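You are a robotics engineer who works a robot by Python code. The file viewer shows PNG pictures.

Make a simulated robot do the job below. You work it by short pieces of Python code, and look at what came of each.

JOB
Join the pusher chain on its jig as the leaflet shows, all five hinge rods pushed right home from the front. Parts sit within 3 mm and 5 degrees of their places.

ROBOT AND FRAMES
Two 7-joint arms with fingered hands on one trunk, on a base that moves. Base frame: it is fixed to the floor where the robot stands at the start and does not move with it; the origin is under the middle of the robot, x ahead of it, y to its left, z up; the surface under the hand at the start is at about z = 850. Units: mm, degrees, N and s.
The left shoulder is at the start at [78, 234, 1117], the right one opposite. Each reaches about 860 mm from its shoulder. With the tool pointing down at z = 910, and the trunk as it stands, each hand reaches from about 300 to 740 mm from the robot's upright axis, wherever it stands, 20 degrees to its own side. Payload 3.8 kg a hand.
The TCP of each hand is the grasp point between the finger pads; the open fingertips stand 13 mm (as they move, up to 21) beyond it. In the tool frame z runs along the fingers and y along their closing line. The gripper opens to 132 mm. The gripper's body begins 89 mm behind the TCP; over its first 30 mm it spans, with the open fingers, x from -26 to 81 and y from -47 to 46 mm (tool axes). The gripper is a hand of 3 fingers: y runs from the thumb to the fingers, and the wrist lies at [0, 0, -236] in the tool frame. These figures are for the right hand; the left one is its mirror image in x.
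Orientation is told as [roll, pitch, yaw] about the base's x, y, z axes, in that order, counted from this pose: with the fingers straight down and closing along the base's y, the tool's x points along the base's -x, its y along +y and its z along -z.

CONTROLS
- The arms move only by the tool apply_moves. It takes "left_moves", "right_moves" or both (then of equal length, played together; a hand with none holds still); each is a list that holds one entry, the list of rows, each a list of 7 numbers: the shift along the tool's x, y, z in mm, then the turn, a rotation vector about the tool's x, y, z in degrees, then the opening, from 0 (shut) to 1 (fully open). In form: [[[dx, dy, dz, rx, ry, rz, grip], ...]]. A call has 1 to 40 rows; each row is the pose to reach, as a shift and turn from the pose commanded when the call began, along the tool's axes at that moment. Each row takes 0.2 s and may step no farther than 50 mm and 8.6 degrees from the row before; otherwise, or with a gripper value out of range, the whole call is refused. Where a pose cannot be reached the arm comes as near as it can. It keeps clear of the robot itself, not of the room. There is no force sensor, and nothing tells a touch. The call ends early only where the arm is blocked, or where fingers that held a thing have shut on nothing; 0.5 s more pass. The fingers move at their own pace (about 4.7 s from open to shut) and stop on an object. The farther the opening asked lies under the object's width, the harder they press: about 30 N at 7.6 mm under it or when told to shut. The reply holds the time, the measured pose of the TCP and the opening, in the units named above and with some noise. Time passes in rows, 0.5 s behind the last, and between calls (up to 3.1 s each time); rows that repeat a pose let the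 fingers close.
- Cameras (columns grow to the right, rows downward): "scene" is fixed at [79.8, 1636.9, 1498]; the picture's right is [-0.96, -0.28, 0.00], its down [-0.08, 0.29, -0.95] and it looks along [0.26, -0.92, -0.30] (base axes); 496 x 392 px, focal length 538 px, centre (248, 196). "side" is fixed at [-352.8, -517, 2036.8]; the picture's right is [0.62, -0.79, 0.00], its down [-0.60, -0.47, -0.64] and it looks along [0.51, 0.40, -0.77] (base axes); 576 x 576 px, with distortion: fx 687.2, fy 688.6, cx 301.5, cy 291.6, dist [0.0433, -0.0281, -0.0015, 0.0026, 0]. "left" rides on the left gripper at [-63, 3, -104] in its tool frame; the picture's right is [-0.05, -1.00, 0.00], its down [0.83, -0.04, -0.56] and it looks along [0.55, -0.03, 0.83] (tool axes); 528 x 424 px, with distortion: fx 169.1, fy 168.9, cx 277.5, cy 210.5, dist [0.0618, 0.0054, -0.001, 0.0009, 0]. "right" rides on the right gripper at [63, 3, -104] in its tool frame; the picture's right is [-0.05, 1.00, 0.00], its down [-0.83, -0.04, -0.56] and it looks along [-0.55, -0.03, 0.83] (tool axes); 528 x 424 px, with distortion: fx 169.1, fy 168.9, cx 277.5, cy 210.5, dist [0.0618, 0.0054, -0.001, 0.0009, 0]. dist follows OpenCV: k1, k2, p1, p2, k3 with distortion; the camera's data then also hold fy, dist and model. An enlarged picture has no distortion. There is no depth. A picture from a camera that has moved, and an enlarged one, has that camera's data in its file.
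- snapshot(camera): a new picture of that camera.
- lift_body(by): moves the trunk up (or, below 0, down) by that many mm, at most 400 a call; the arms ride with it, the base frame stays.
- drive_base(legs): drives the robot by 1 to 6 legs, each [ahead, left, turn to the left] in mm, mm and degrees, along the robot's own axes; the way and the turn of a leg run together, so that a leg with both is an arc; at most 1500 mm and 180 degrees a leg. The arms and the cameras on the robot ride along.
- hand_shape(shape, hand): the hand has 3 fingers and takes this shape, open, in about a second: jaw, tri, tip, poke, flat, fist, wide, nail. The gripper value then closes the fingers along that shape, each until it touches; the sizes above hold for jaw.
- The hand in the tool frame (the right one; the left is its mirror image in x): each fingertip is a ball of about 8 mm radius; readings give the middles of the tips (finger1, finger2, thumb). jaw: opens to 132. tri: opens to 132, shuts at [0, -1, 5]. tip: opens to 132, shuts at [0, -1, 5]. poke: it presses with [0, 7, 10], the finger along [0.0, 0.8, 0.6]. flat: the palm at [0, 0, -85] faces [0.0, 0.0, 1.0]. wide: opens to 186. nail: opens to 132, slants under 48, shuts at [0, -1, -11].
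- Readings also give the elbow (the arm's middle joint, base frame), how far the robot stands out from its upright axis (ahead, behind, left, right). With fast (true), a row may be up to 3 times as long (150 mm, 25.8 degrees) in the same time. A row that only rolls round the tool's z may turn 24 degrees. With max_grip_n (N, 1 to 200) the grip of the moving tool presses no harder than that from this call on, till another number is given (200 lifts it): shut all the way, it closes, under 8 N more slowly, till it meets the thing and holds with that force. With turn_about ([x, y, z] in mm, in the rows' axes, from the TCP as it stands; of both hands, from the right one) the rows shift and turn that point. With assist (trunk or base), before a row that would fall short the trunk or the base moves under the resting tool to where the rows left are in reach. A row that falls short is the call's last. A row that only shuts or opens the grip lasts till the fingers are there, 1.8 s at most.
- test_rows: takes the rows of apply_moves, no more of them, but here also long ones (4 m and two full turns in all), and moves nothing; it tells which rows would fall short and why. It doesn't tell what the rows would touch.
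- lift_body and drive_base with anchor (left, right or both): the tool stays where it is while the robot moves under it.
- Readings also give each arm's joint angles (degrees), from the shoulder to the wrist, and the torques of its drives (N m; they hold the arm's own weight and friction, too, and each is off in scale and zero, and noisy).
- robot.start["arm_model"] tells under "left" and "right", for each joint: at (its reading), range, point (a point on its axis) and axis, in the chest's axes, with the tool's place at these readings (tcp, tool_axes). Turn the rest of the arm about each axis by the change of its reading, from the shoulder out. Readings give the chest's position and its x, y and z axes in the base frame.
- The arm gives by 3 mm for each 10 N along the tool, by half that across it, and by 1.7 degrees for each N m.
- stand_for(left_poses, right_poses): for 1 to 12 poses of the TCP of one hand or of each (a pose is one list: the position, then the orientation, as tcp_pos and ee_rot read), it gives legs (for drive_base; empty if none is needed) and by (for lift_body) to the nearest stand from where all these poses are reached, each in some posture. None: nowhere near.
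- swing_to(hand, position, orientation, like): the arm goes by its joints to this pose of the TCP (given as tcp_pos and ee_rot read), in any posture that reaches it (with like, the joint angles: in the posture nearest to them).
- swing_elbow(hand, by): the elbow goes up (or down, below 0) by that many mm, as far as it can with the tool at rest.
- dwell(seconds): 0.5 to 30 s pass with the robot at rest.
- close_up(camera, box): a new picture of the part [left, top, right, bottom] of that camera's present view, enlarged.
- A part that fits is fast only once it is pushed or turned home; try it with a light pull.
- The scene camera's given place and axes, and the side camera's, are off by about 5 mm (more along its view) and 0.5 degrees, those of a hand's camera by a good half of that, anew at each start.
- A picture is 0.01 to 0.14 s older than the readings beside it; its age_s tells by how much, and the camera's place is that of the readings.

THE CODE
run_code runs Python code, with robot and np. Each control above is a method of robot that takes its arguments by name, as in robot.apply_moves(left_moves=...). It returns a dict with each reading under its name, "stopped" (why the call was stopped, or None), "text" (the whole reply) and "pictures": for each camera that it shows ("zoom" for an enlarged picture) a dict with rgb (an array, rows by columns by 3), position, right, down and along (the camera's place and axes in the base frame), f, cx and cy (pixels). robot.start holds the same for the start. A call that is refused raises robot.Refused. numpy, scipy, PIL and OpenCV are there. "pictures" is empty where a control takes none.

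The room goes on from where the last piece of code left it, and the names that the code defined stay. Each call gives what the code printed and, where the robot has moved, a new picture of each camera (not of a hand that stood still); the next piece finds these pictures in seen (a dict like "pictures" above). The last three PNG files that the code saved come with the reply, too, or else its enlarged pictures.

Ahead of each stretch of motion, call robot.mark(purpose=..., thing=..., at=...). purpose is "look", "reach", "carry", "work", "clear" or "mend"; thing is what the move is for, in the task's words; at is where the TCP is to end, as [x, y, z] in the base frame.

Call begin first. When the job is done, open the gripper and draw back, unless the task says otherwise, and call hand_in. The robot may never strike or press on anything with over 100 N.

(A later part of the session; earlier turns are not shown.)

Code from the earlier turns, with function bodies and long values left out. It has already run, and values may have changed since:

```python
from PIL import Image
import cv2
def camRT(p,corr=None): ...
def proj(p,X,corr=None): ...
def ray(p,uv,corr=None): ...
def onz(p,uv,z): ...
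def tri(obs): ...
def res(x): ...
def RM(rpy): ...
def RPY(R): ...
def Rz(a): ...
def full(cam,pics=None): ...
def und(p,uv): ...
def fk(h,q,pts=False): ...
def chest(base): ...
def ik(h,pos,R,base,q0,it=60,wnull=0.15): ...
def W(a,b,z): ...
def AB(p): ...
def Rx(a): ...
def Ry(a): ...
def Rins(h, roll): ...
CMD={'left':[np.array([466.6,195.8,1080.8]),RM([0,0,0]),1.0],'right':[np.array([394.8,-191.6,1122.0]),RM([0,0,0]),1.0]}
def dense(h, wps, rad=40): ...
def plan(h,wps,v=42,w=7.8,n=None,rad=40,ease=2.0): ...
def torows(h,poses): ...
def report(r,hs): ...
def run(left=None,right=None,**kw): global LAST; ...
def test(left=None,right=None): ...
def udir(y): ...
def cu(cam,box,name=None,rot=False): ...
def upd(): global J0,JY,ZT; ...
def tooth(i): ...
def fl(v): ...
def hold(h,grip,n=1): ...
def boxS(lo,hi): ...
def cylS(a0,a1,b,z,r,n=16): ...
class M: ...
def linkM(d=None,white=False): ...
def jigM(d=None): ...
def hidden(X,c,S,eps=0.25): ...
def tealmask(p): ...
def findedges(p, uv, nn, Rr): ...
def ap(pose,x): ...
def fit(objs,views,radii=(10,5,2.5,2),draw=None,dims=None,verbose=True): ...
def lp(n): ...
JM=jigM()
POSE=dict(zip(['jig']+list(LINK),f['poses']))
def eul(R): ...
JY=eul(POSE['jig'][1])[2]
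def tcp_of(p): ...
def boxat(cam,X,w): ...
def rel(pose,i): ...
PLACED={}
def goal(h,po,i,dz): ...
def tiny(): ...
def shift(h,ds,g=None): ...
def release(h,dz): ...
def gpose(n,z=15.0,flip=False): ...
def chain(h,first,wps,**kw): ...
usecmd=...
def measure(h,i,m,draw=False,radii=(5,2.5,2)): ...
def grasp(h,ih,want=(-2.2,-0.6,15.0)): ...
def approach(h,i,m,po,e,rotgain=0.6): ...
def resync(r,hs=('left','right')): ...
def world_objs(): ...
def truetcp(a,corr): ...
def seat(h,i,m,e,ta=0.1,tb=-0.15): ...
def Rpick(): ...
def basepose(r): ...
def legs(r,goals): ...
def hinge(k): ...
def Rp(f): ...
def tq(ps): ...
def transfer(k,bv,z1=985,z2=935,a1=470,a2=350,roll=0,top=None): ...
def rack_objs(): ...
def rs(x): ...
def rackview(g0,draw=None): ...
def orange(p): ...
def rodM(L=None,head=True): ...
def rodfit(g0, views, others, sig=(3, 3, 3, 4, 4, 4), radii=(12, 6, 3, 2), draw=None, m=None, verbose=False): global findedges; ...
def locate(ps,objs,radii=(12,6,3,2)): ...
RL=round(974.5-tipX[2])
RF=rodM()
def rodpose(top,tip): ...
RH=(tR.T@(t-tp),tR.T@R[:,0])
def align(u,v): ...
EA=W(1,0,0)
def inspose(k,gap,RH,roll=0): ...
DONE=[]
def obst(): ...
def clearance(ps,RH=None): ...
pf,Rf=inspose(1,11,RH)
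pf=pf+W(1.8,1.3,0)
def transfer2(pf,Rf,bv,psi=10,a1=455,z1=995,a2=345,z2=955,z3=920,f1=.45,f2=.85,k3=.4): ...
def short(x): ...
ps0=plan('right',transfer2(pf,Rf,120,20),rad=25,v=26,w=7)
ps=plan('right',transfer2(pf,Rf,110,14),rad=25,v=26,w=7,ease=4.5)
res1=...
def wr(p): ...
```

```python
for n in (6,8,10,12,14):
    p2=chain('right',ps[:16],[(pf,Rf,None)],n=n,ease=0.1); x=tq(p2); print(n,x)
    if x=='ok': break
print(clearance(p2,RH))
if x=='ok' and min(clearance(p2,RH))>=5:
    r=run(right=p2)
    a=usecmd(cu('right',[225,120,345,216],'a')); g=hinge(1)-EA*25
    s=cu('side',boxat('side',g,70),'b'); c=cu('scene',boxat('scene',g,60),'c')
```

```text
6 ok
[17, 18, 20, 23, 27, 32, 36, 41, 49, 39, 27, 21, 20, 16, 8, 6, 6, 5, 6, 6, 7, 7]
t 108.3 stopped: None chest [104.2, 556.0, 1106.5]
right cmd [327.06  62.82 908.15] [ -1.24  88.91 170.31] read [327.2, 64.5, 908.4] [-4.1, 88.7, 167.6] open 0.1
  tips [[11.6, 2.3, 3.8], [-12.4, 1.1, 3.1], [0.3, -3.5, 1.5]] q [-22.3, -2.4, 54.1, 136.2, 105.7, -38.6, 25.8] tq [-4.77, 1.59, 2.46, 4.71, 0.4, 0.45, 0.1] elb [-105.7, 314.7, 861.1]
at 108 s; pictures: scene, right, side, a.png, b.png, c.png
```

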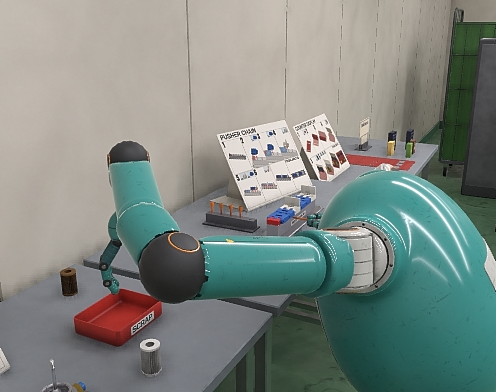

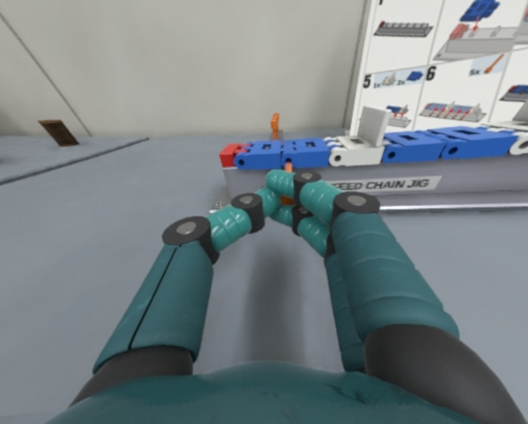

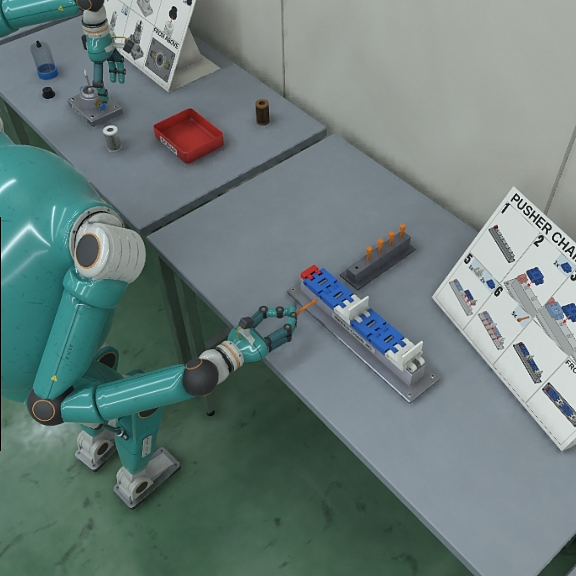

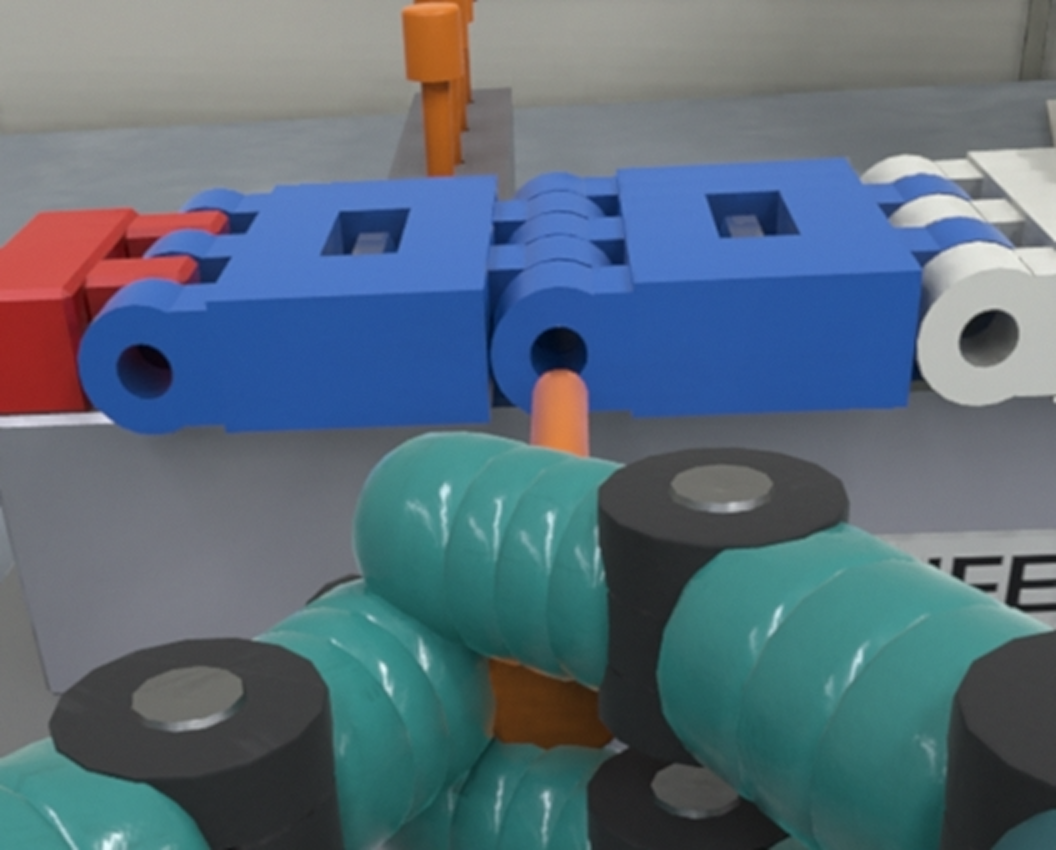

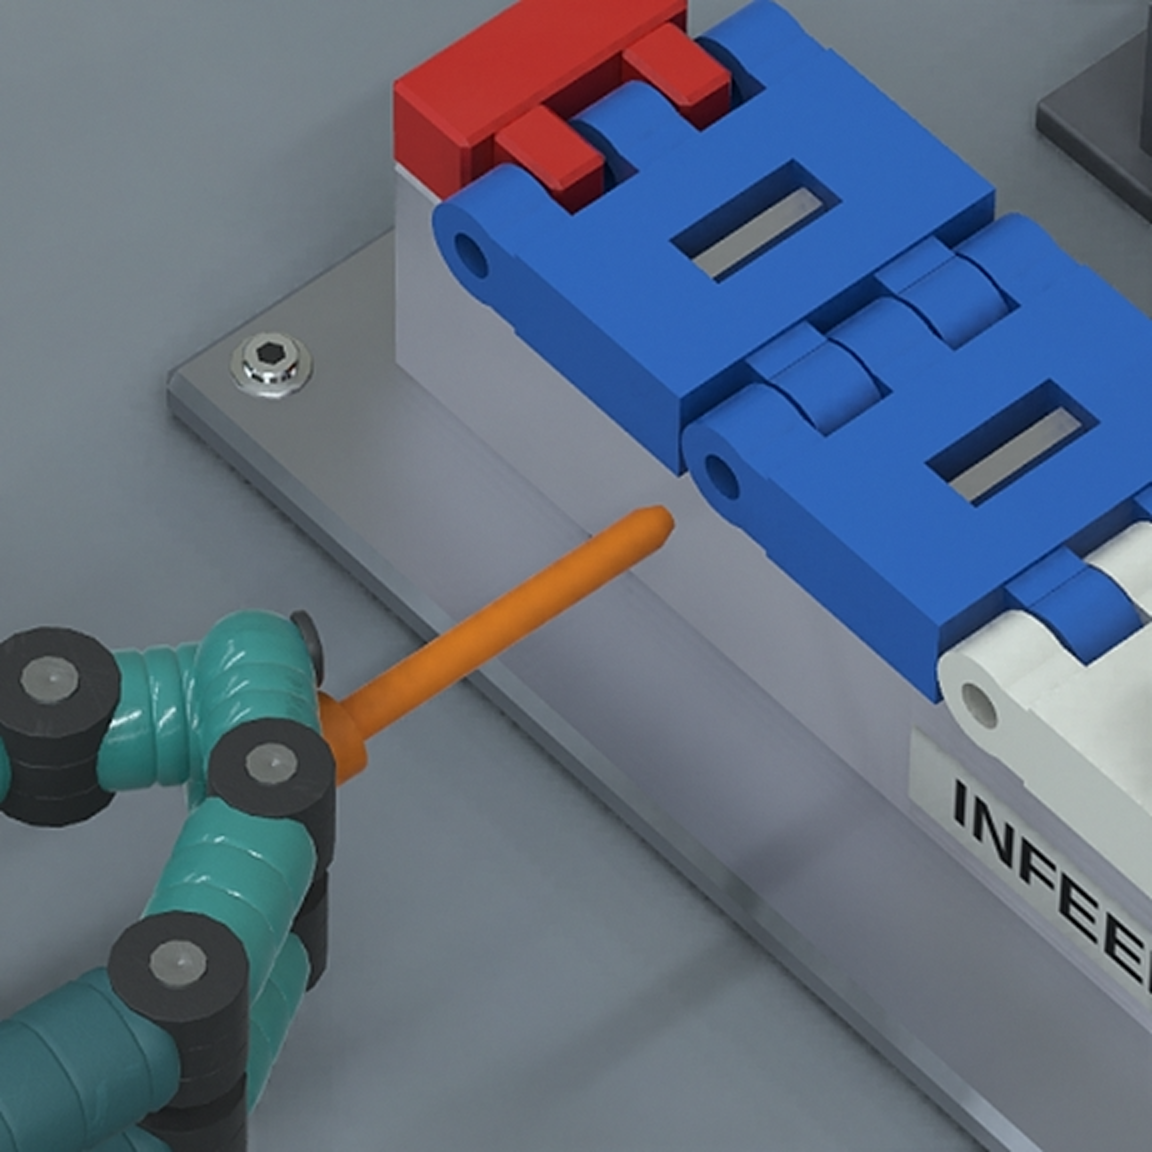

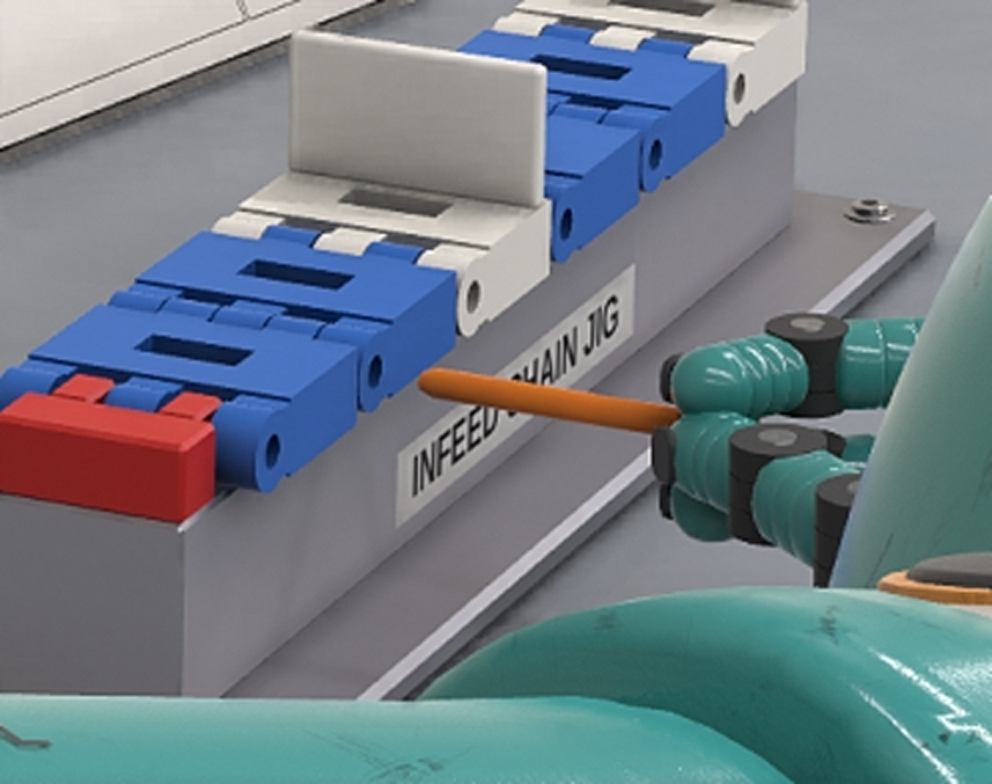

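```python
RS=rodM(L=38)
def bore(k):
    t,R=PLACED[k+1][1]; t0,R0_=PLACED[k][1]
    p=t+R@np.array([-27.6,25,8]); p0=t0+R0_@np.array([-27.6,-25,8]); q=AB(p); q0=AB(p0)
    return W(q[0],(q[1]+q0[1])/2,hinge(k)[2])
def done_objs(): return [dict(m=RF,pose=(bore(k)-13*EA,Rz(JY)),occ=True) for k in DONE]
def mrod(k,draw=False,radii=(12,6,3,2),g0=None):
    global RH
    g=(CMD['right'][0]+hinge(k))/2
    a=usecmd(cu('right',[215,100,355,212])); b=usecmd(cu('right',[140,40,440,280])); s=cu('side',boxat('side',g,80)); c=cu('scene',boxat('scene',g,70))
    tp,tR=locate([a,b],world_objs()+done_objs())
    if g0 is None: top=tp+tR@RH[0]; g0=rodpose(top,top+tR@RH[1]*RL)
    f=rodfit(g0,[a,s,c],world_objs()+done_objs(),sig=(1.5,1.5,1.5,3,3,3),radii=radii,draw=[(s,'b')] if draw else None,verbose=draw)
    t,R=f['poses'][0]; RH=(tR.T@(t-tp),tR.T@R[:,0]); tip=AB(t+R[:,0]*RL-bore(k)); ang=AB(R[:,0])[1:]*57.3
    print('tip',tip,'head',AB(t-bore(k)),'ang',ang,'| in tool',RH[0],RH[1][:2]*57.3,'| tcp-cmd',AB(tp-CMD['right'][0]))
    if not draw: Image.fromarray(s['rgb']).save('b.png')
    return dict(top=t,d=R[:,0],tip=tip,ang=ang,off=AB(tp-CMD['right'][0]),pics=(a,s,c))
m=mrod(1,draw=True)
print([AB(bore(k)-hinge(k)) for k in range(1,6)])
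```

```text
fit: [('ri', 0, 10, 15, 0.47), ('si', 0, 102, 104, 0.16), ('sc', 0, 86, 87, 0.15)]
tip [-9.68 -0.19 -0.29] head [-77.67   0.99  -0.19] ang [-0.99 -0.08] | in tool [ 0.42  7.19 -2.4 ] [1.25 3.63] | tcp-cmd [-0.34 -0.84  0.07]
[array([ 0.08, -0.1 , -0.  ]), array([-0.23,  0.12, -0.  ]), array([-0.34,  0.32, -0.  ]), array([-0.35,  0.15, -0.  ]), array([-0.23, -0.08, -0.  ])]
at 108 s; pictures: b.png
```

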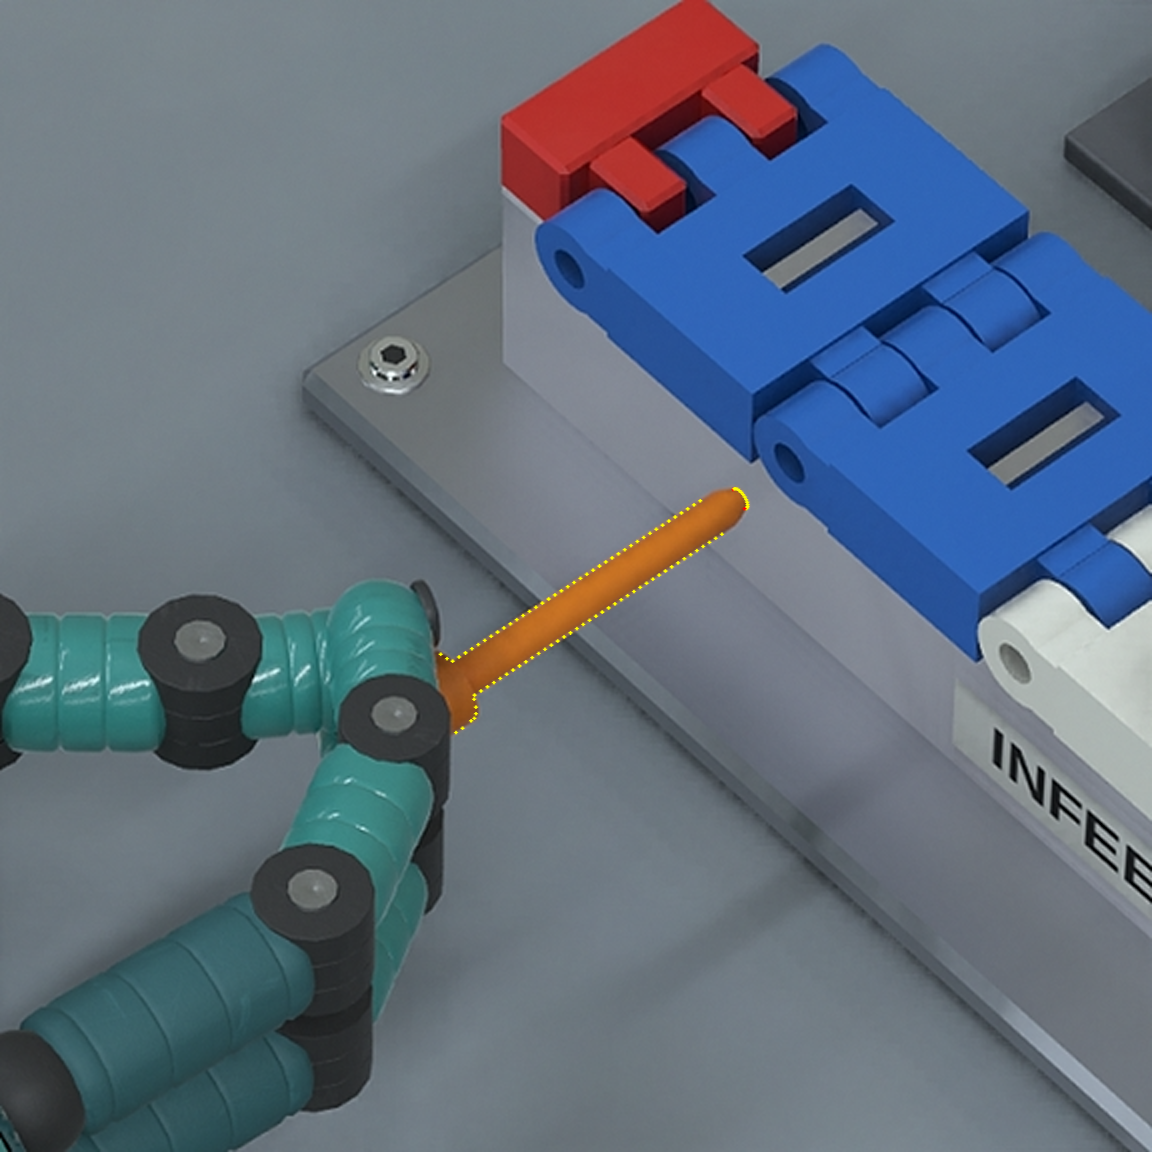

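```python
robot.mark(purpose='work',thing='first hinge rod',at=fl(CMD['right'][0]+EA*65))
ps=shift('right',[(2.5,0,0.2),(6.5,0,0.3),(10.5,0,0.3),(14.5,-0.4,0.25),(19,-0.9,0.2),(23,-1,0.2),(26,-1,0.2)])
x=tq(ps);print(x)
if x=='ok':
    r=run(right=ps); m=mrod(1)
```

```text
ok
t 110.1 stopped: None chest [104.2, 556.1, 1106.5]
right cmd [352.39  56.91 908.35] [ -1.24  88.91 170.31] read [353.5, 60.1, 907.6] [-3.2, 88.7, 168.7] open 0.1
  tips [[11.6, 2.3, 3.8], [-12.4, 1.1, 3.1], [0.3, -3.5, 1.5]] q [-19.9, 1.7, 51.5, 135.5, 99.4, -35.0, 31.2] tq [-3.75, 2.71, 2.7, 4.22, 0.37, 0.46, 0.05] elb [-100.8, 292.7, 852.1]
tip [17.23  0.05 -0.15] head [-50.77   1.06   0.09] ang [-0.85 -0.2 ] | in tool [ 0.65  7.38 -2.2 ] [1.11 3.53] | tcp-cmd [ 0.34  0.41 -0.09]
at 110 s; pictures: scene, right, side, b.png
```

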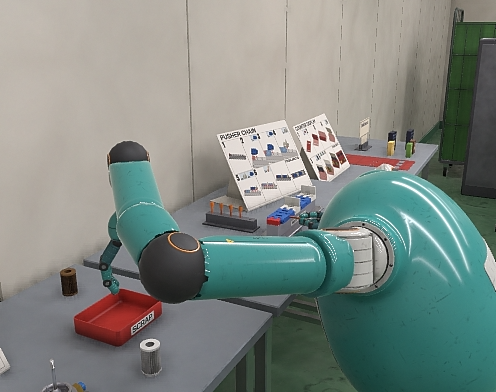

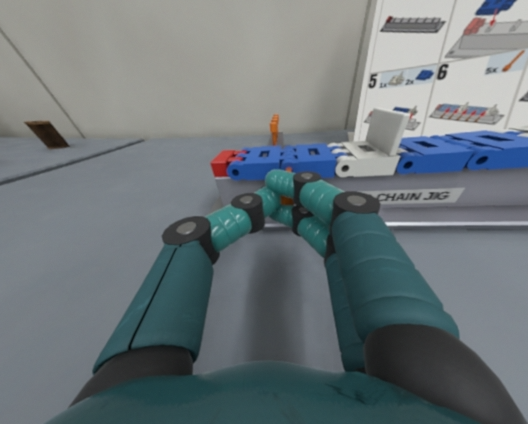

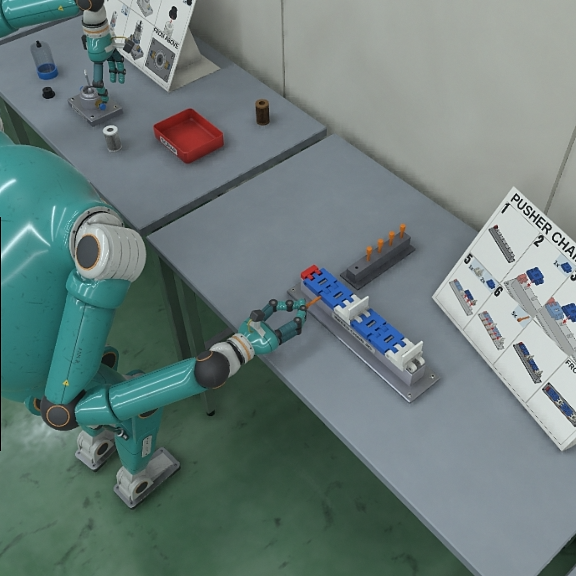

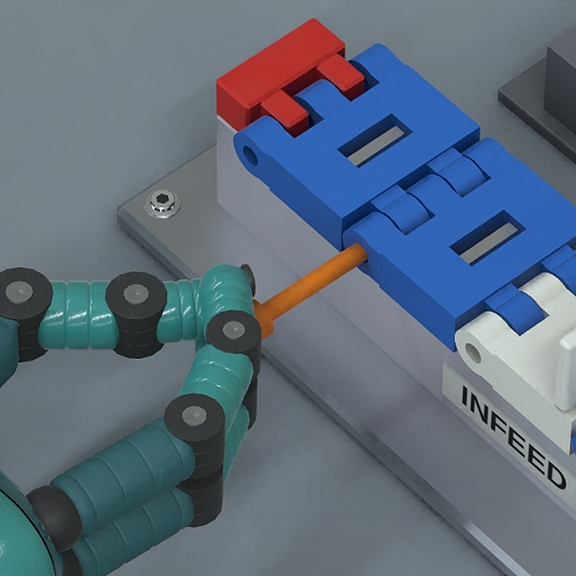

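```python
ps=shift('right',[(3,-.5,0),(8,-.8,0),(14,-.9,0),(20,-.9,0),(26,-.9,0),(31,-.9,0),(34,-.9,0)])
x=tq(ps);print(x)
if x=='ok':
    r=run(right=ps); m=mrod(1,radii=(6,3,2))
    _=cu('side',boxat('side',hinge(1)-EA*8,40),'b'); _=cu('scene',boxat('scene',hinge(1)-EA*8,40)); Image.fromarray(_['rgb']).save('c.png')
```

```text
ok
t 112.0 stopped: None chest [104.2, 556.1, 1106.5]
right cmd [385.61  49.57 908.35] [ -1.24  88.91 170.31] read [386.5, 52.7, 908.8] [-3.9, 88.7, 168.0] open 0.1
  tips [[11.6, 2.3, 3.8], [-12.4, 1.1, 3.1], [0.3, -3.5, 1.5]] q [-16.3, 6.7, 48.9, 133.9, 91.1, -31.9, 38.8] tq [-3.37, 2.62, 3.28, 4.43, 0.16, 0.74, 0.09] elb [-78.5, 262.4, 845.1]
tip [50.61 -1.57 -0.49] head [-17.37  -0.47   0.54] ang [-0.93 -0.87] | in tool [ 0.59  7.32 -2.04] [0.44 3.31] | tcp-cmd [-0.39 -0.3   0.42]
at 112 s; pictures: scene, right, side, b.png, c.png
```

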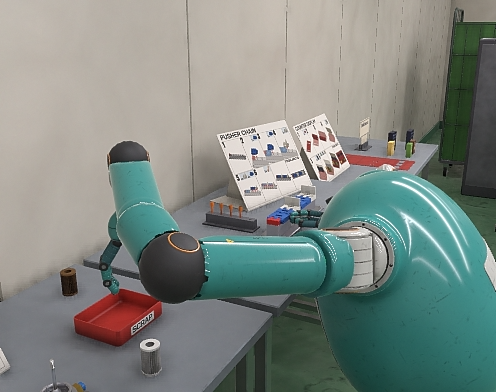

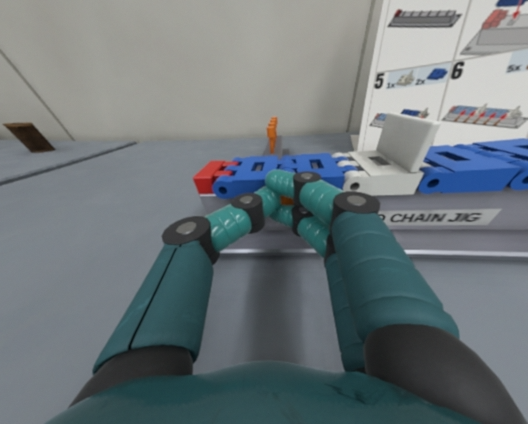

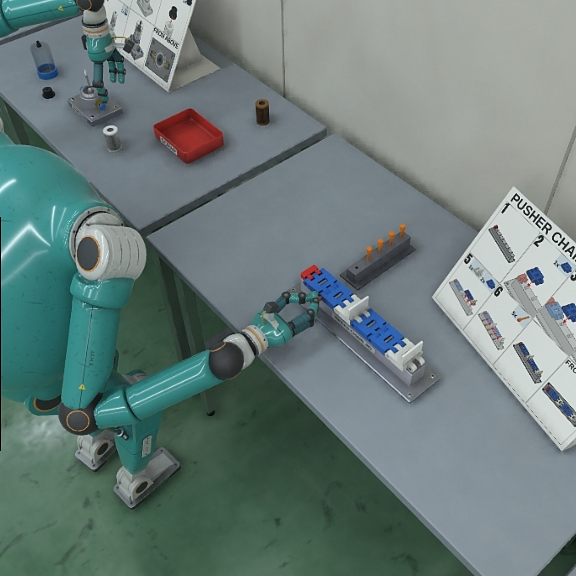

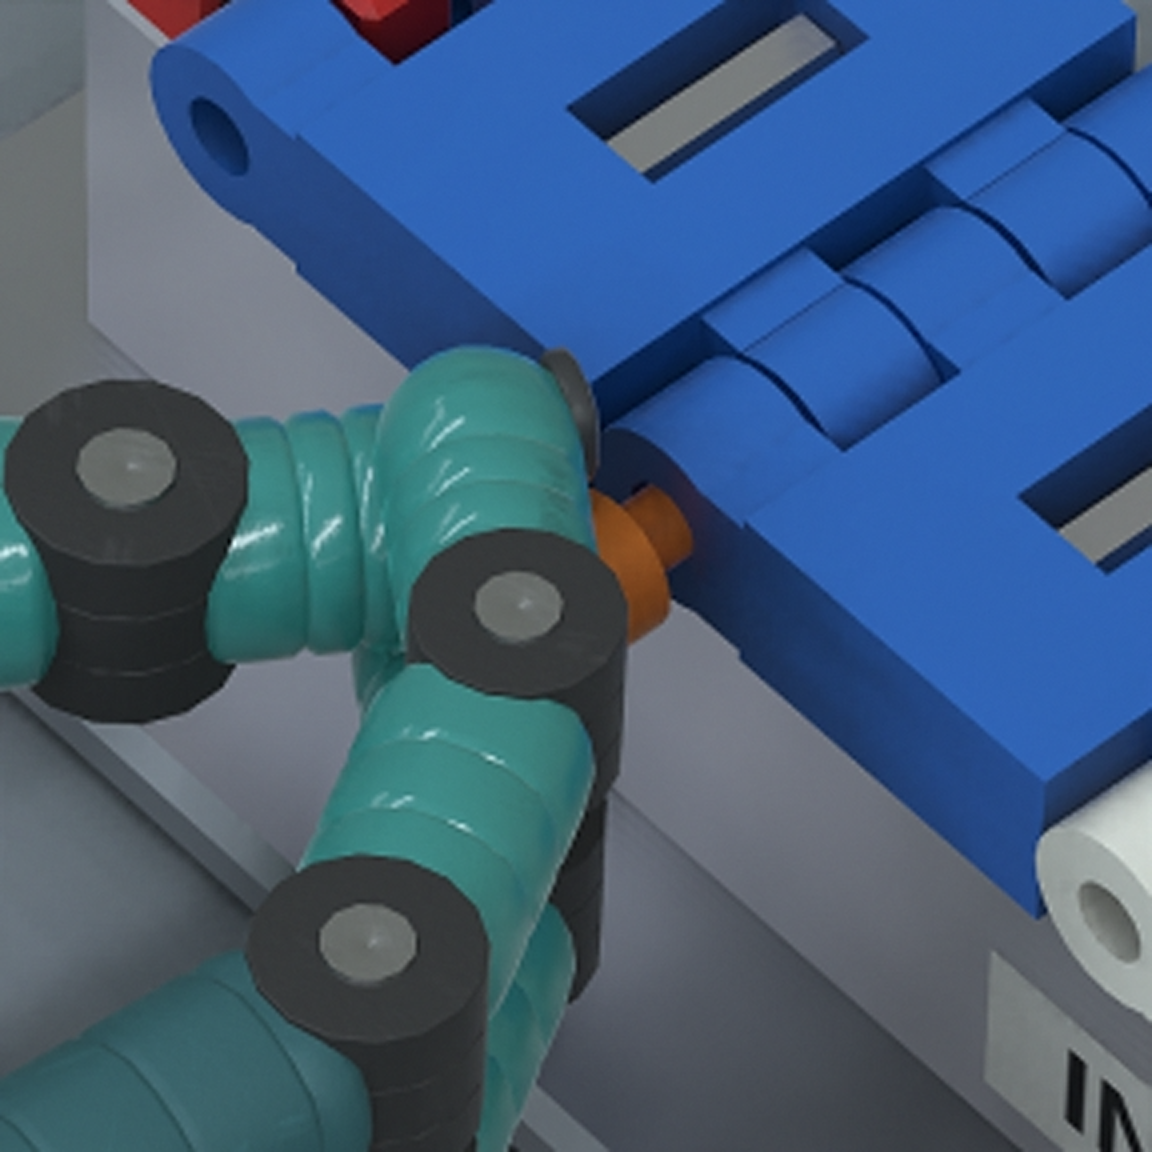

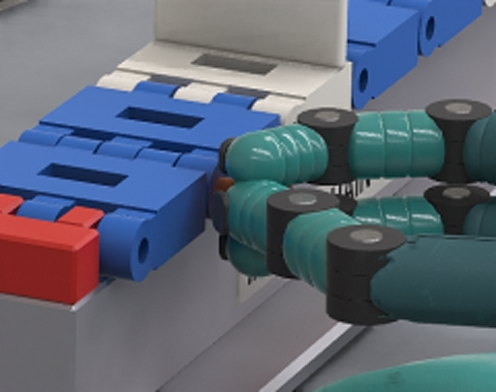

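```python
def mhead(k,a0,draw=True):
    g=hinge(k)-EA*8; s=cu('side',boxat('side',g,70)); c=cu('scene',boxat('scene',g,70))
    f=rodfit((bore(k)+EA*a0,Rz(JY)),[s,c],world_objs(),sig=(3,3,.05,0,0,0),radii=(8,4,2))
    a=usecmd(cu('right',[215,100,355,212])); b=usecmd(cu('right',[140,40,440,280])); tp,tR=locate([a,b],world_objs()+done_objs())
    t=f['poses'][0][0]; print('head top',AB(t-bore(k)),'in tool',tR.T@(t-tp),'tcp-cmd',AB(tp-CMD['right'][0]),'tcp',AB(tp-bore(k)))
    if draw: Image.fromarray(cv2.resize(s['rgb'][138:438,138:438],None,fx=2,fy=2,interpolation=cv2.INTER_CUBIC)).save('b.png')
    return AB(t-bore(k)),AB(tp-bore(k))
r=run(right=shift('right',[(2.5,.2,-.2),(5,.3,-.3),(6.8,.3,-.3)]))
hd,tc=mhead(1,-13.5)
```

```text
t 113.0 stopped: None chest [104.3, 556.7, 1106.6]
right cmd [392.34  48.58 908.05] [ -1.24  88.91 170.31] read [389.2, 51.0, 907.9] [-4.7, 88.7, 166.9] open 0.1
  tips [[11.6, 2.3, 3.8], [-12.4, 1.1, 3.1], [0.3, -3.5, 1.5]] q [-15.7, 7.3, 48.5, 133.6, 89.6, -31.5, 40.0] tq [-1.84, 3.37, 2.74, 4.25, 0.35, 0.63, 0.0] elb [-76.4, 256.8, 844.2]
head top [-12.93  -0.49   0.  ] in tool [ 0.48  7.14 -2.32] tcp-cmd [-2.43 -0.79  0.29] tcp [-10.9    6.74  -0.55]
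at 113 s; pictures: scene, right, side, b.png
```

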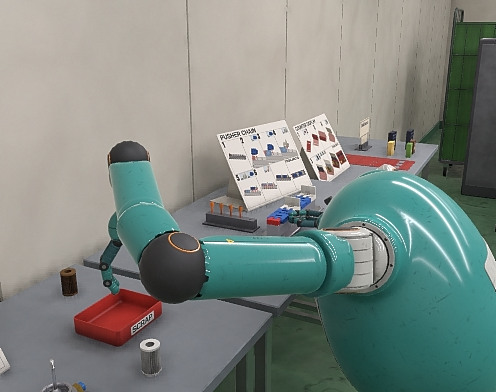

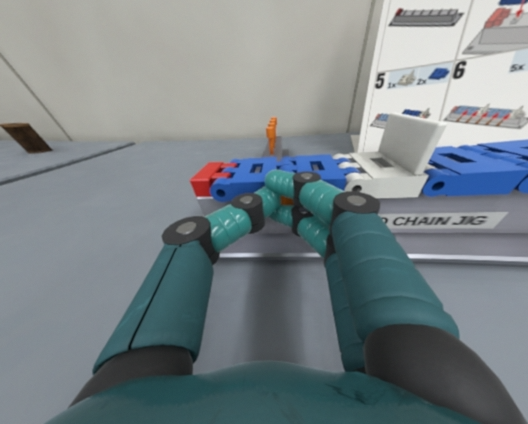

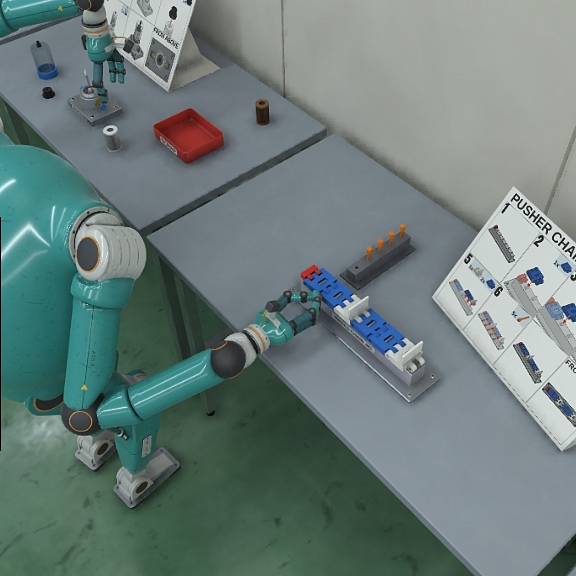

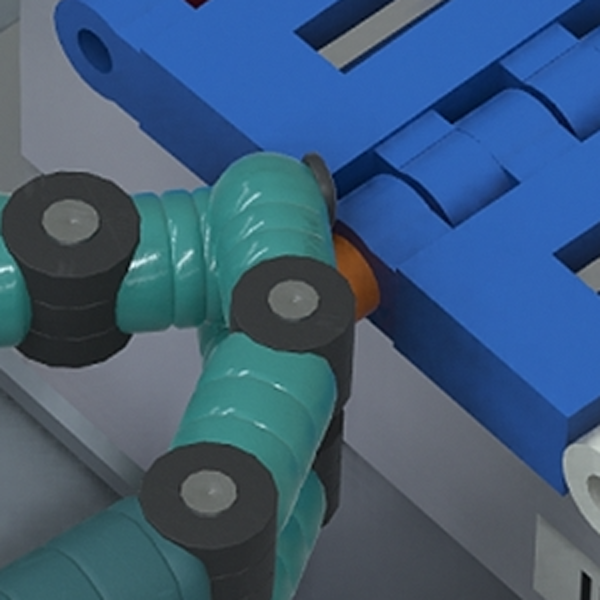

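```python
r=run(right=shift('right',[(-2,0,0),(-3.6,0,0)]))
hd,tc=mhead(1,-13.5)
```

```text
t 113.6 stopped: None chest [103.9, 557.0, 1106.1]
right cmd [388.81  49.26 908.05] [ -1.24  88.91 170.31] read [389.4, 52.5, 907.5] [-3.9, 88.7, 168.0] open 0.1
  tips [[11.6, 2.3, 3.8], [-12.4, 1.1, 3.1], [0.2, -3.1, 2.1]] q [-15.8, 7.1, 48.5, 133.8, 89.8, -31.5, 39.8] tq [-3.21, 2.62, 3.07, 4.36, 0.21, 0.53, 0.04] elb [-73.4, 258.1, 843.9]
head top [-13.3    0.18   0.  ] in tool [ 0.48  7.47 -2.4 ] tcp-cmd [0.85 0.22 0.29] tcp [-11.22   7.75  -0.56]
at 114 s; pictures: scene, side, b.png
```

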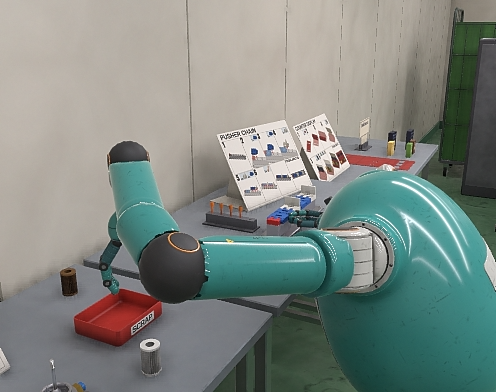

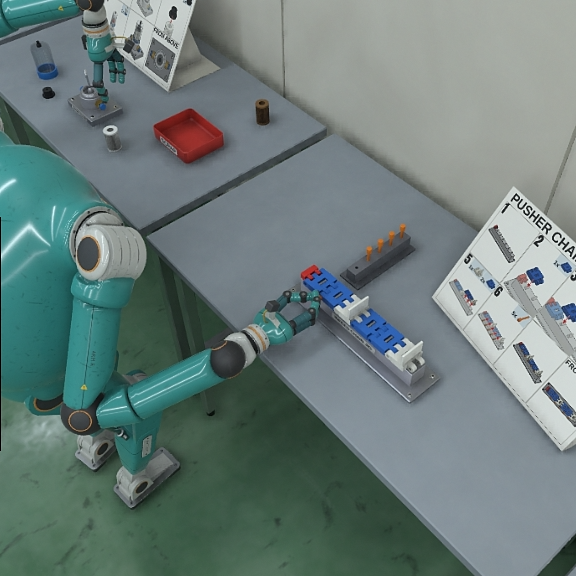

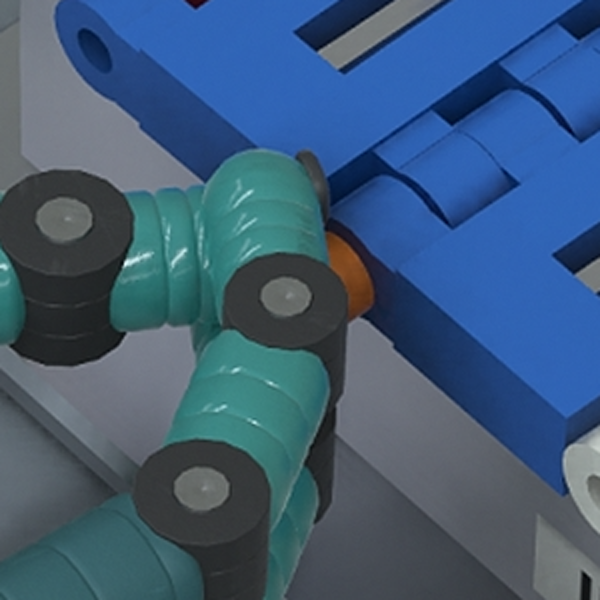

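```python
r=run(right=shift('right',[(-1.5,0,0)]))
hd,tc=mhead(1,-13.8)
def mlinks(ks,upd=False):
    ss=[cu('side',boxat('side',tooth(np.mean(ks))+[0,0,10],96))]; cs=[cu('scene',boxat('scene',tooth(np.mean(ks))+[0,0,10],83))]
    objs=[dict(m=PLACED[k][0],pose=PLACED[k][1],sig=[1,1,1,1,1,1]) for k in ks]+[dict(m=JM,pose=POSE['jig'])]+[dict(m=v[0],pose=v[1],occ=True) for k,v in PLACED.items() if k not in ks]+done_objs()
    f=fit(objs,[(ss,None),(cs,None)],radii=(5,2.5,2),verbose=False)
    for k,p in zip(ks,f['poses']):
        print('link',k,rel(p,k))
        if upd: PLACED[k]=(PLACED[k][0],p)
mlinks([1,2,3])
```

```text
t 114.0 stopped: None chest [103.8, 557.0, 1106.1]
right cmd [387.33  49.54 908.05] [ -1.24  88.91 170.31] read [388.4, 51.3, 908.3] [-2.8, 88.7, 169.1] open 0.1
  tips [[11.6, 2.3, 3.8], [-12.4, 1.1, 3.1], [0.2, -3.1, 2.1]] q [-16.0, 7.1, 48.5, 133.8, 90.1, -31.6, 39.6] tq [-3.46, 2.54, 3.22, 4.34, 0.4, 0.55, 0.01] elb [-78.8, 259.7, 845.1]
head top [-14.14  -0.07  -0.  ] in tool [ 0.28  7.56 -2.17] tcp-cmd [1.27 0.05 0.49] tcp [-12.3    7.57  -0.35]
link 1 (array([ 0.12, -0.21,  0.01]), array([-0.  ,  0.01,  0.07]))
link 2 (array([ 0.21, -0.23,  0.01]), array([0.03, 0.04, 0.22]))
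link 3 (array([-0.27,  0.35, -0.01]), array([ 0.21,  0.02, -0.1 ]))
at 114 s; pictures: scene, side, b.png
```

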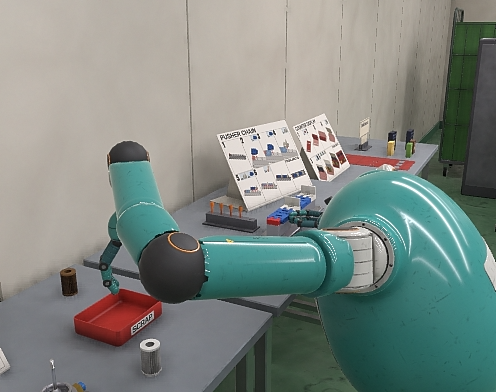

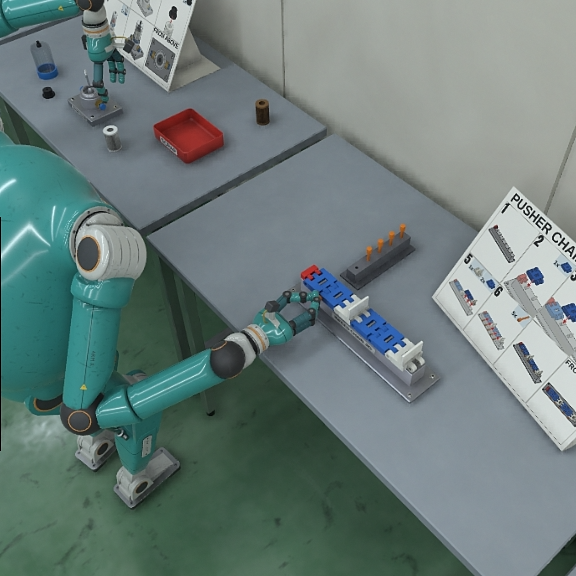

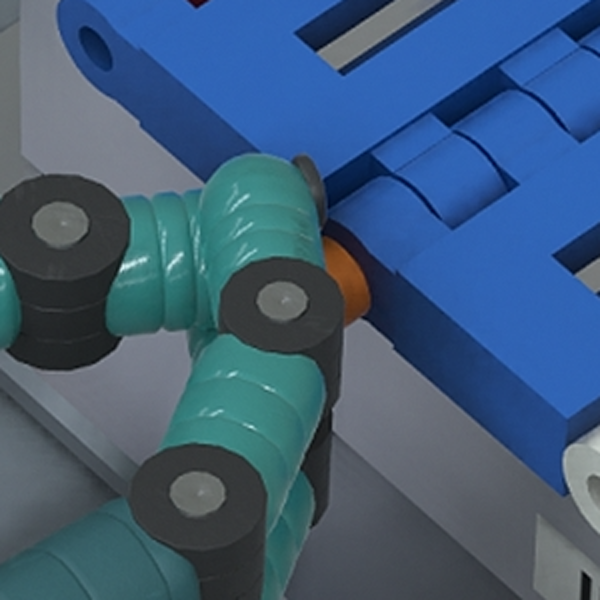

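```python
r=run(right=shift('right',[(-0.8,0,0)],g=19/132)+shift('right',[(-0.8,0,0)],g=19/132))
hd,tc=mhead(1,-13.8); mlinks([1,2,3])
_=cu('side',boxat('side',hinge(1)-EA*8,50),'b'); _=cu('right',[215,130,355,242]); Image.fromarray(_['rgb']).save('a.png')
```

```text
t 115.7 stopped: None chest [103.6, 556.9, 1106.1]
right cmd [386.55  49.7  908.05] [ -1.24  88.91 170.31] read [387.9, 52.5, 908.2] [-5.3, 88.7, 166.0] open 22.0
  tips [[11.8, 21.6, 6.0], [-11.6, 19.6, 4.9], [0.0, -18.7, 3.3]] q [-16.2, 6.5, 48.5, 134.0, 90.1, -31.4, 39.4] tq [-2.39, 3.33, 2.43, 4.31, 0.3, 0.44, 0.05] elb [-77.4, 262.5, 840.5]
head top [-14.77   0.5    0.  ] in tool [ 0.8   6.56 -0.58] tcp-cmd [-0.06 -0.45  0.02] tcp [-14.43   7.07  -0.82]
link 1 (array([-0.08,  0.04, -0.02]), array([-0.01,  0.01,  0.91]))
link 2 (array([0.19, 0.07, 0.04]), array([-0.01,  0.16, -1.47]))
link 3 (array([-0.05,  0.31, -0.02]), array([ 0.26,  0.07, -0.47]))
at 116 s; pictures: scene, right, side, b.png, a.png
```

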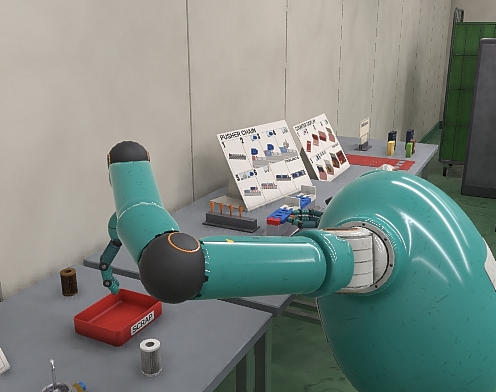

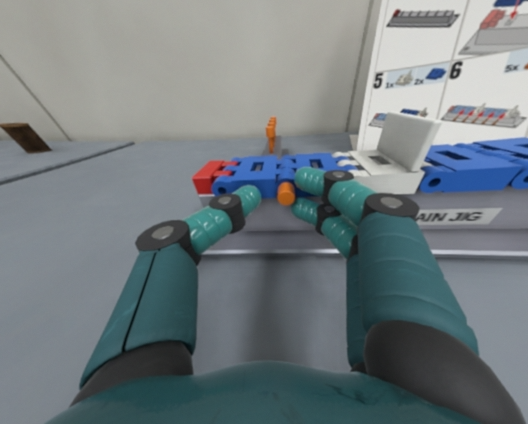

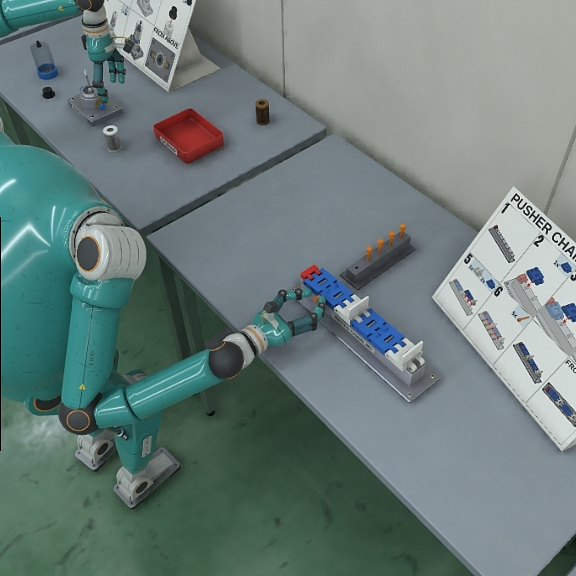

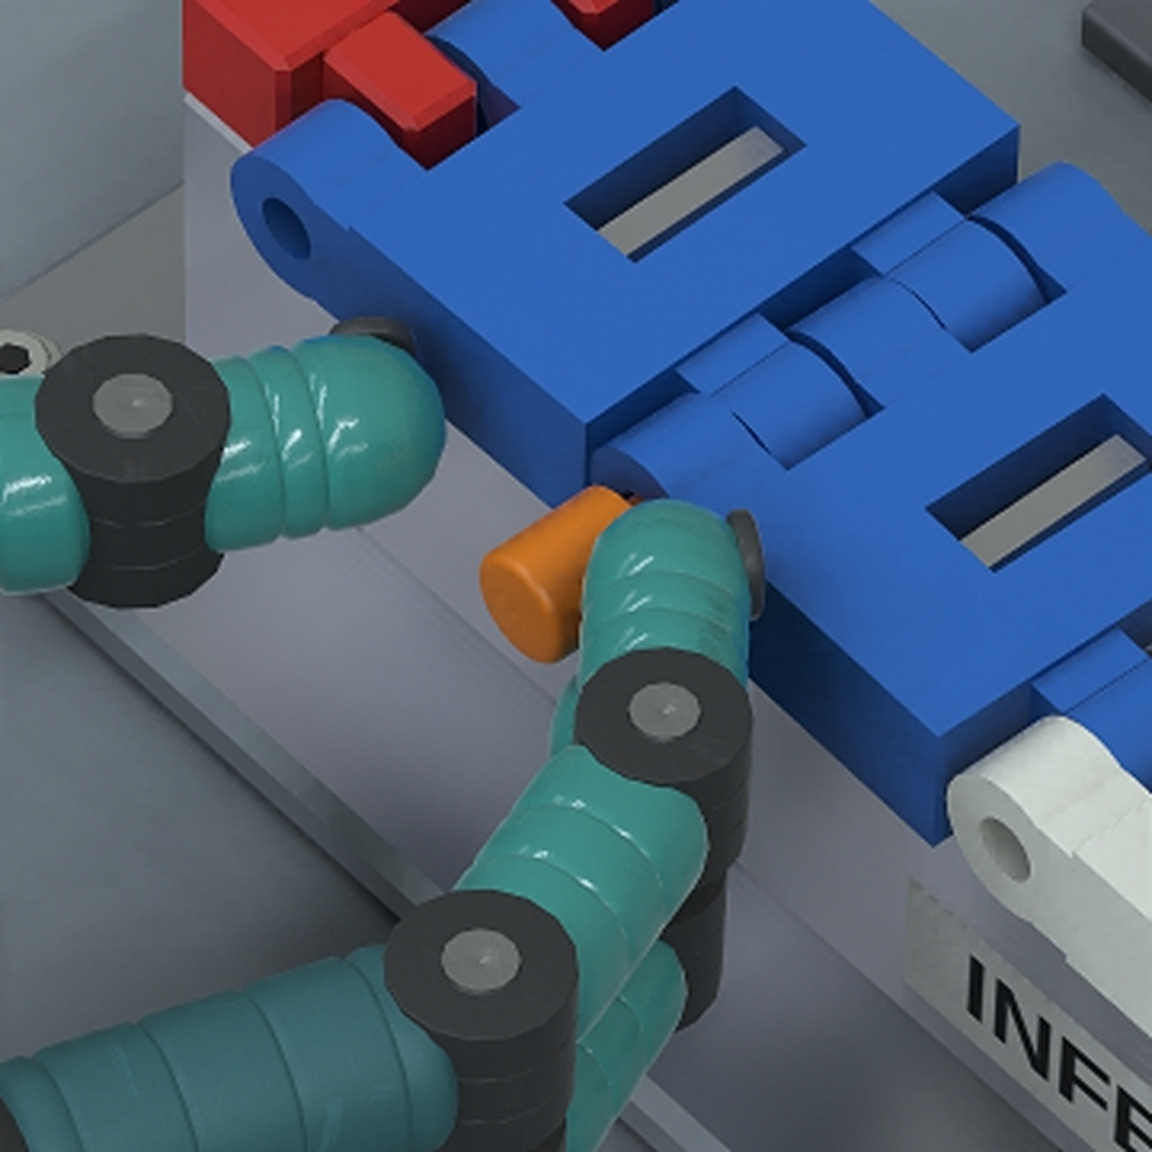

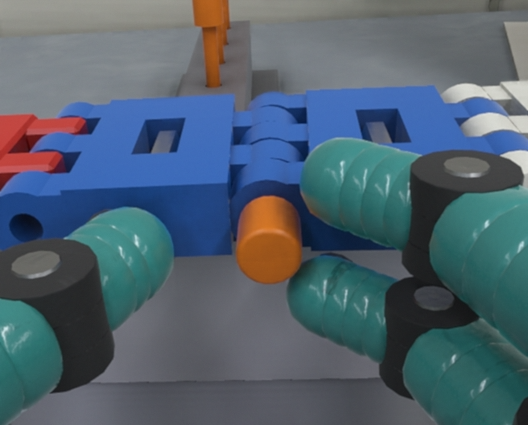

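```python
Rc=CMD['right'][1]; p0=CMD['right'][0]
pc=bore(1)-13*EA-Rc@np.array([0.6,-22.5,12.3])+W(0,0.3,-0.2)
print(AB(pc-p0))
dq=AB(pc-p0)
robot.mark(purpose='work',thing='first hinge rod',at=fl(pc))
ps=plan('right',[(p0+W(dq[0]-7,0,0),None,None),(pc-EA*7,None,None),(pc-EA*2,None,None)],v=12,rad=5,ease=1)
ps+=[(pc+EA*x,Rc,CMD['right'][2]) for x in (1,4,6.5)]
x=tq(ps); print(x,len(ps))
if x=='ok':
    r=run(right=ps); hd,tc=mhead(1,-13); mlinks([1,2,3])
    _=cu('side',boxat('side',hinge(1)-EA*8,50)); Image.fromarray(_['rgb']).save('b.png'); _=cu('right',[185,130,325,242]); Image.fromarray(_['rgb']).save('a.png')
```

```text
[ -9.95 -30.24   0.27]
ok 9
t 117.8 stopped: None chest [101.6, 557.5, 1106.3]
right cmd [377.42  20.66 908.32] [ -1.24  88.91 170.31] read [371.0, 23.3, 909.1] [-4.5, 88.7, 167.4] open 19.4
  tips [[11.6, 18.0, 6.1], [-12.0, 16.6, 5.2], [0.1, -18.1, 3.2]] q [-16.6, 9.1, 52.7, 129.5, 98.8, -34.0, 34.2] tq [0.13, 5.18, 2.94, 3.84, 0.27, 1.52, 0.01] elb [-82.3, 247.9, 848.9]
head top [-11.38   1.01   0.04] in tool [  0.19 -23.59  14.  ] tcp-cmd [-6.39 -0.53  0.76] tcp [-24.21 -23.24   0.18]
link 1 (array([ 0.22, -0.07,  0.08]), array([-0.01,  0.22,  0.4 ]))
link 2 (array([0.17, 0.08, 0.11]), array([ 0.03,  0.39, -1.85]))
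link 3 (array([-0.12,  0.32, -0.03]), array([ 0.18, -0.04, -0.3 ]))
at 118 s; pictures: scene, right, side, b.png, a.png
```

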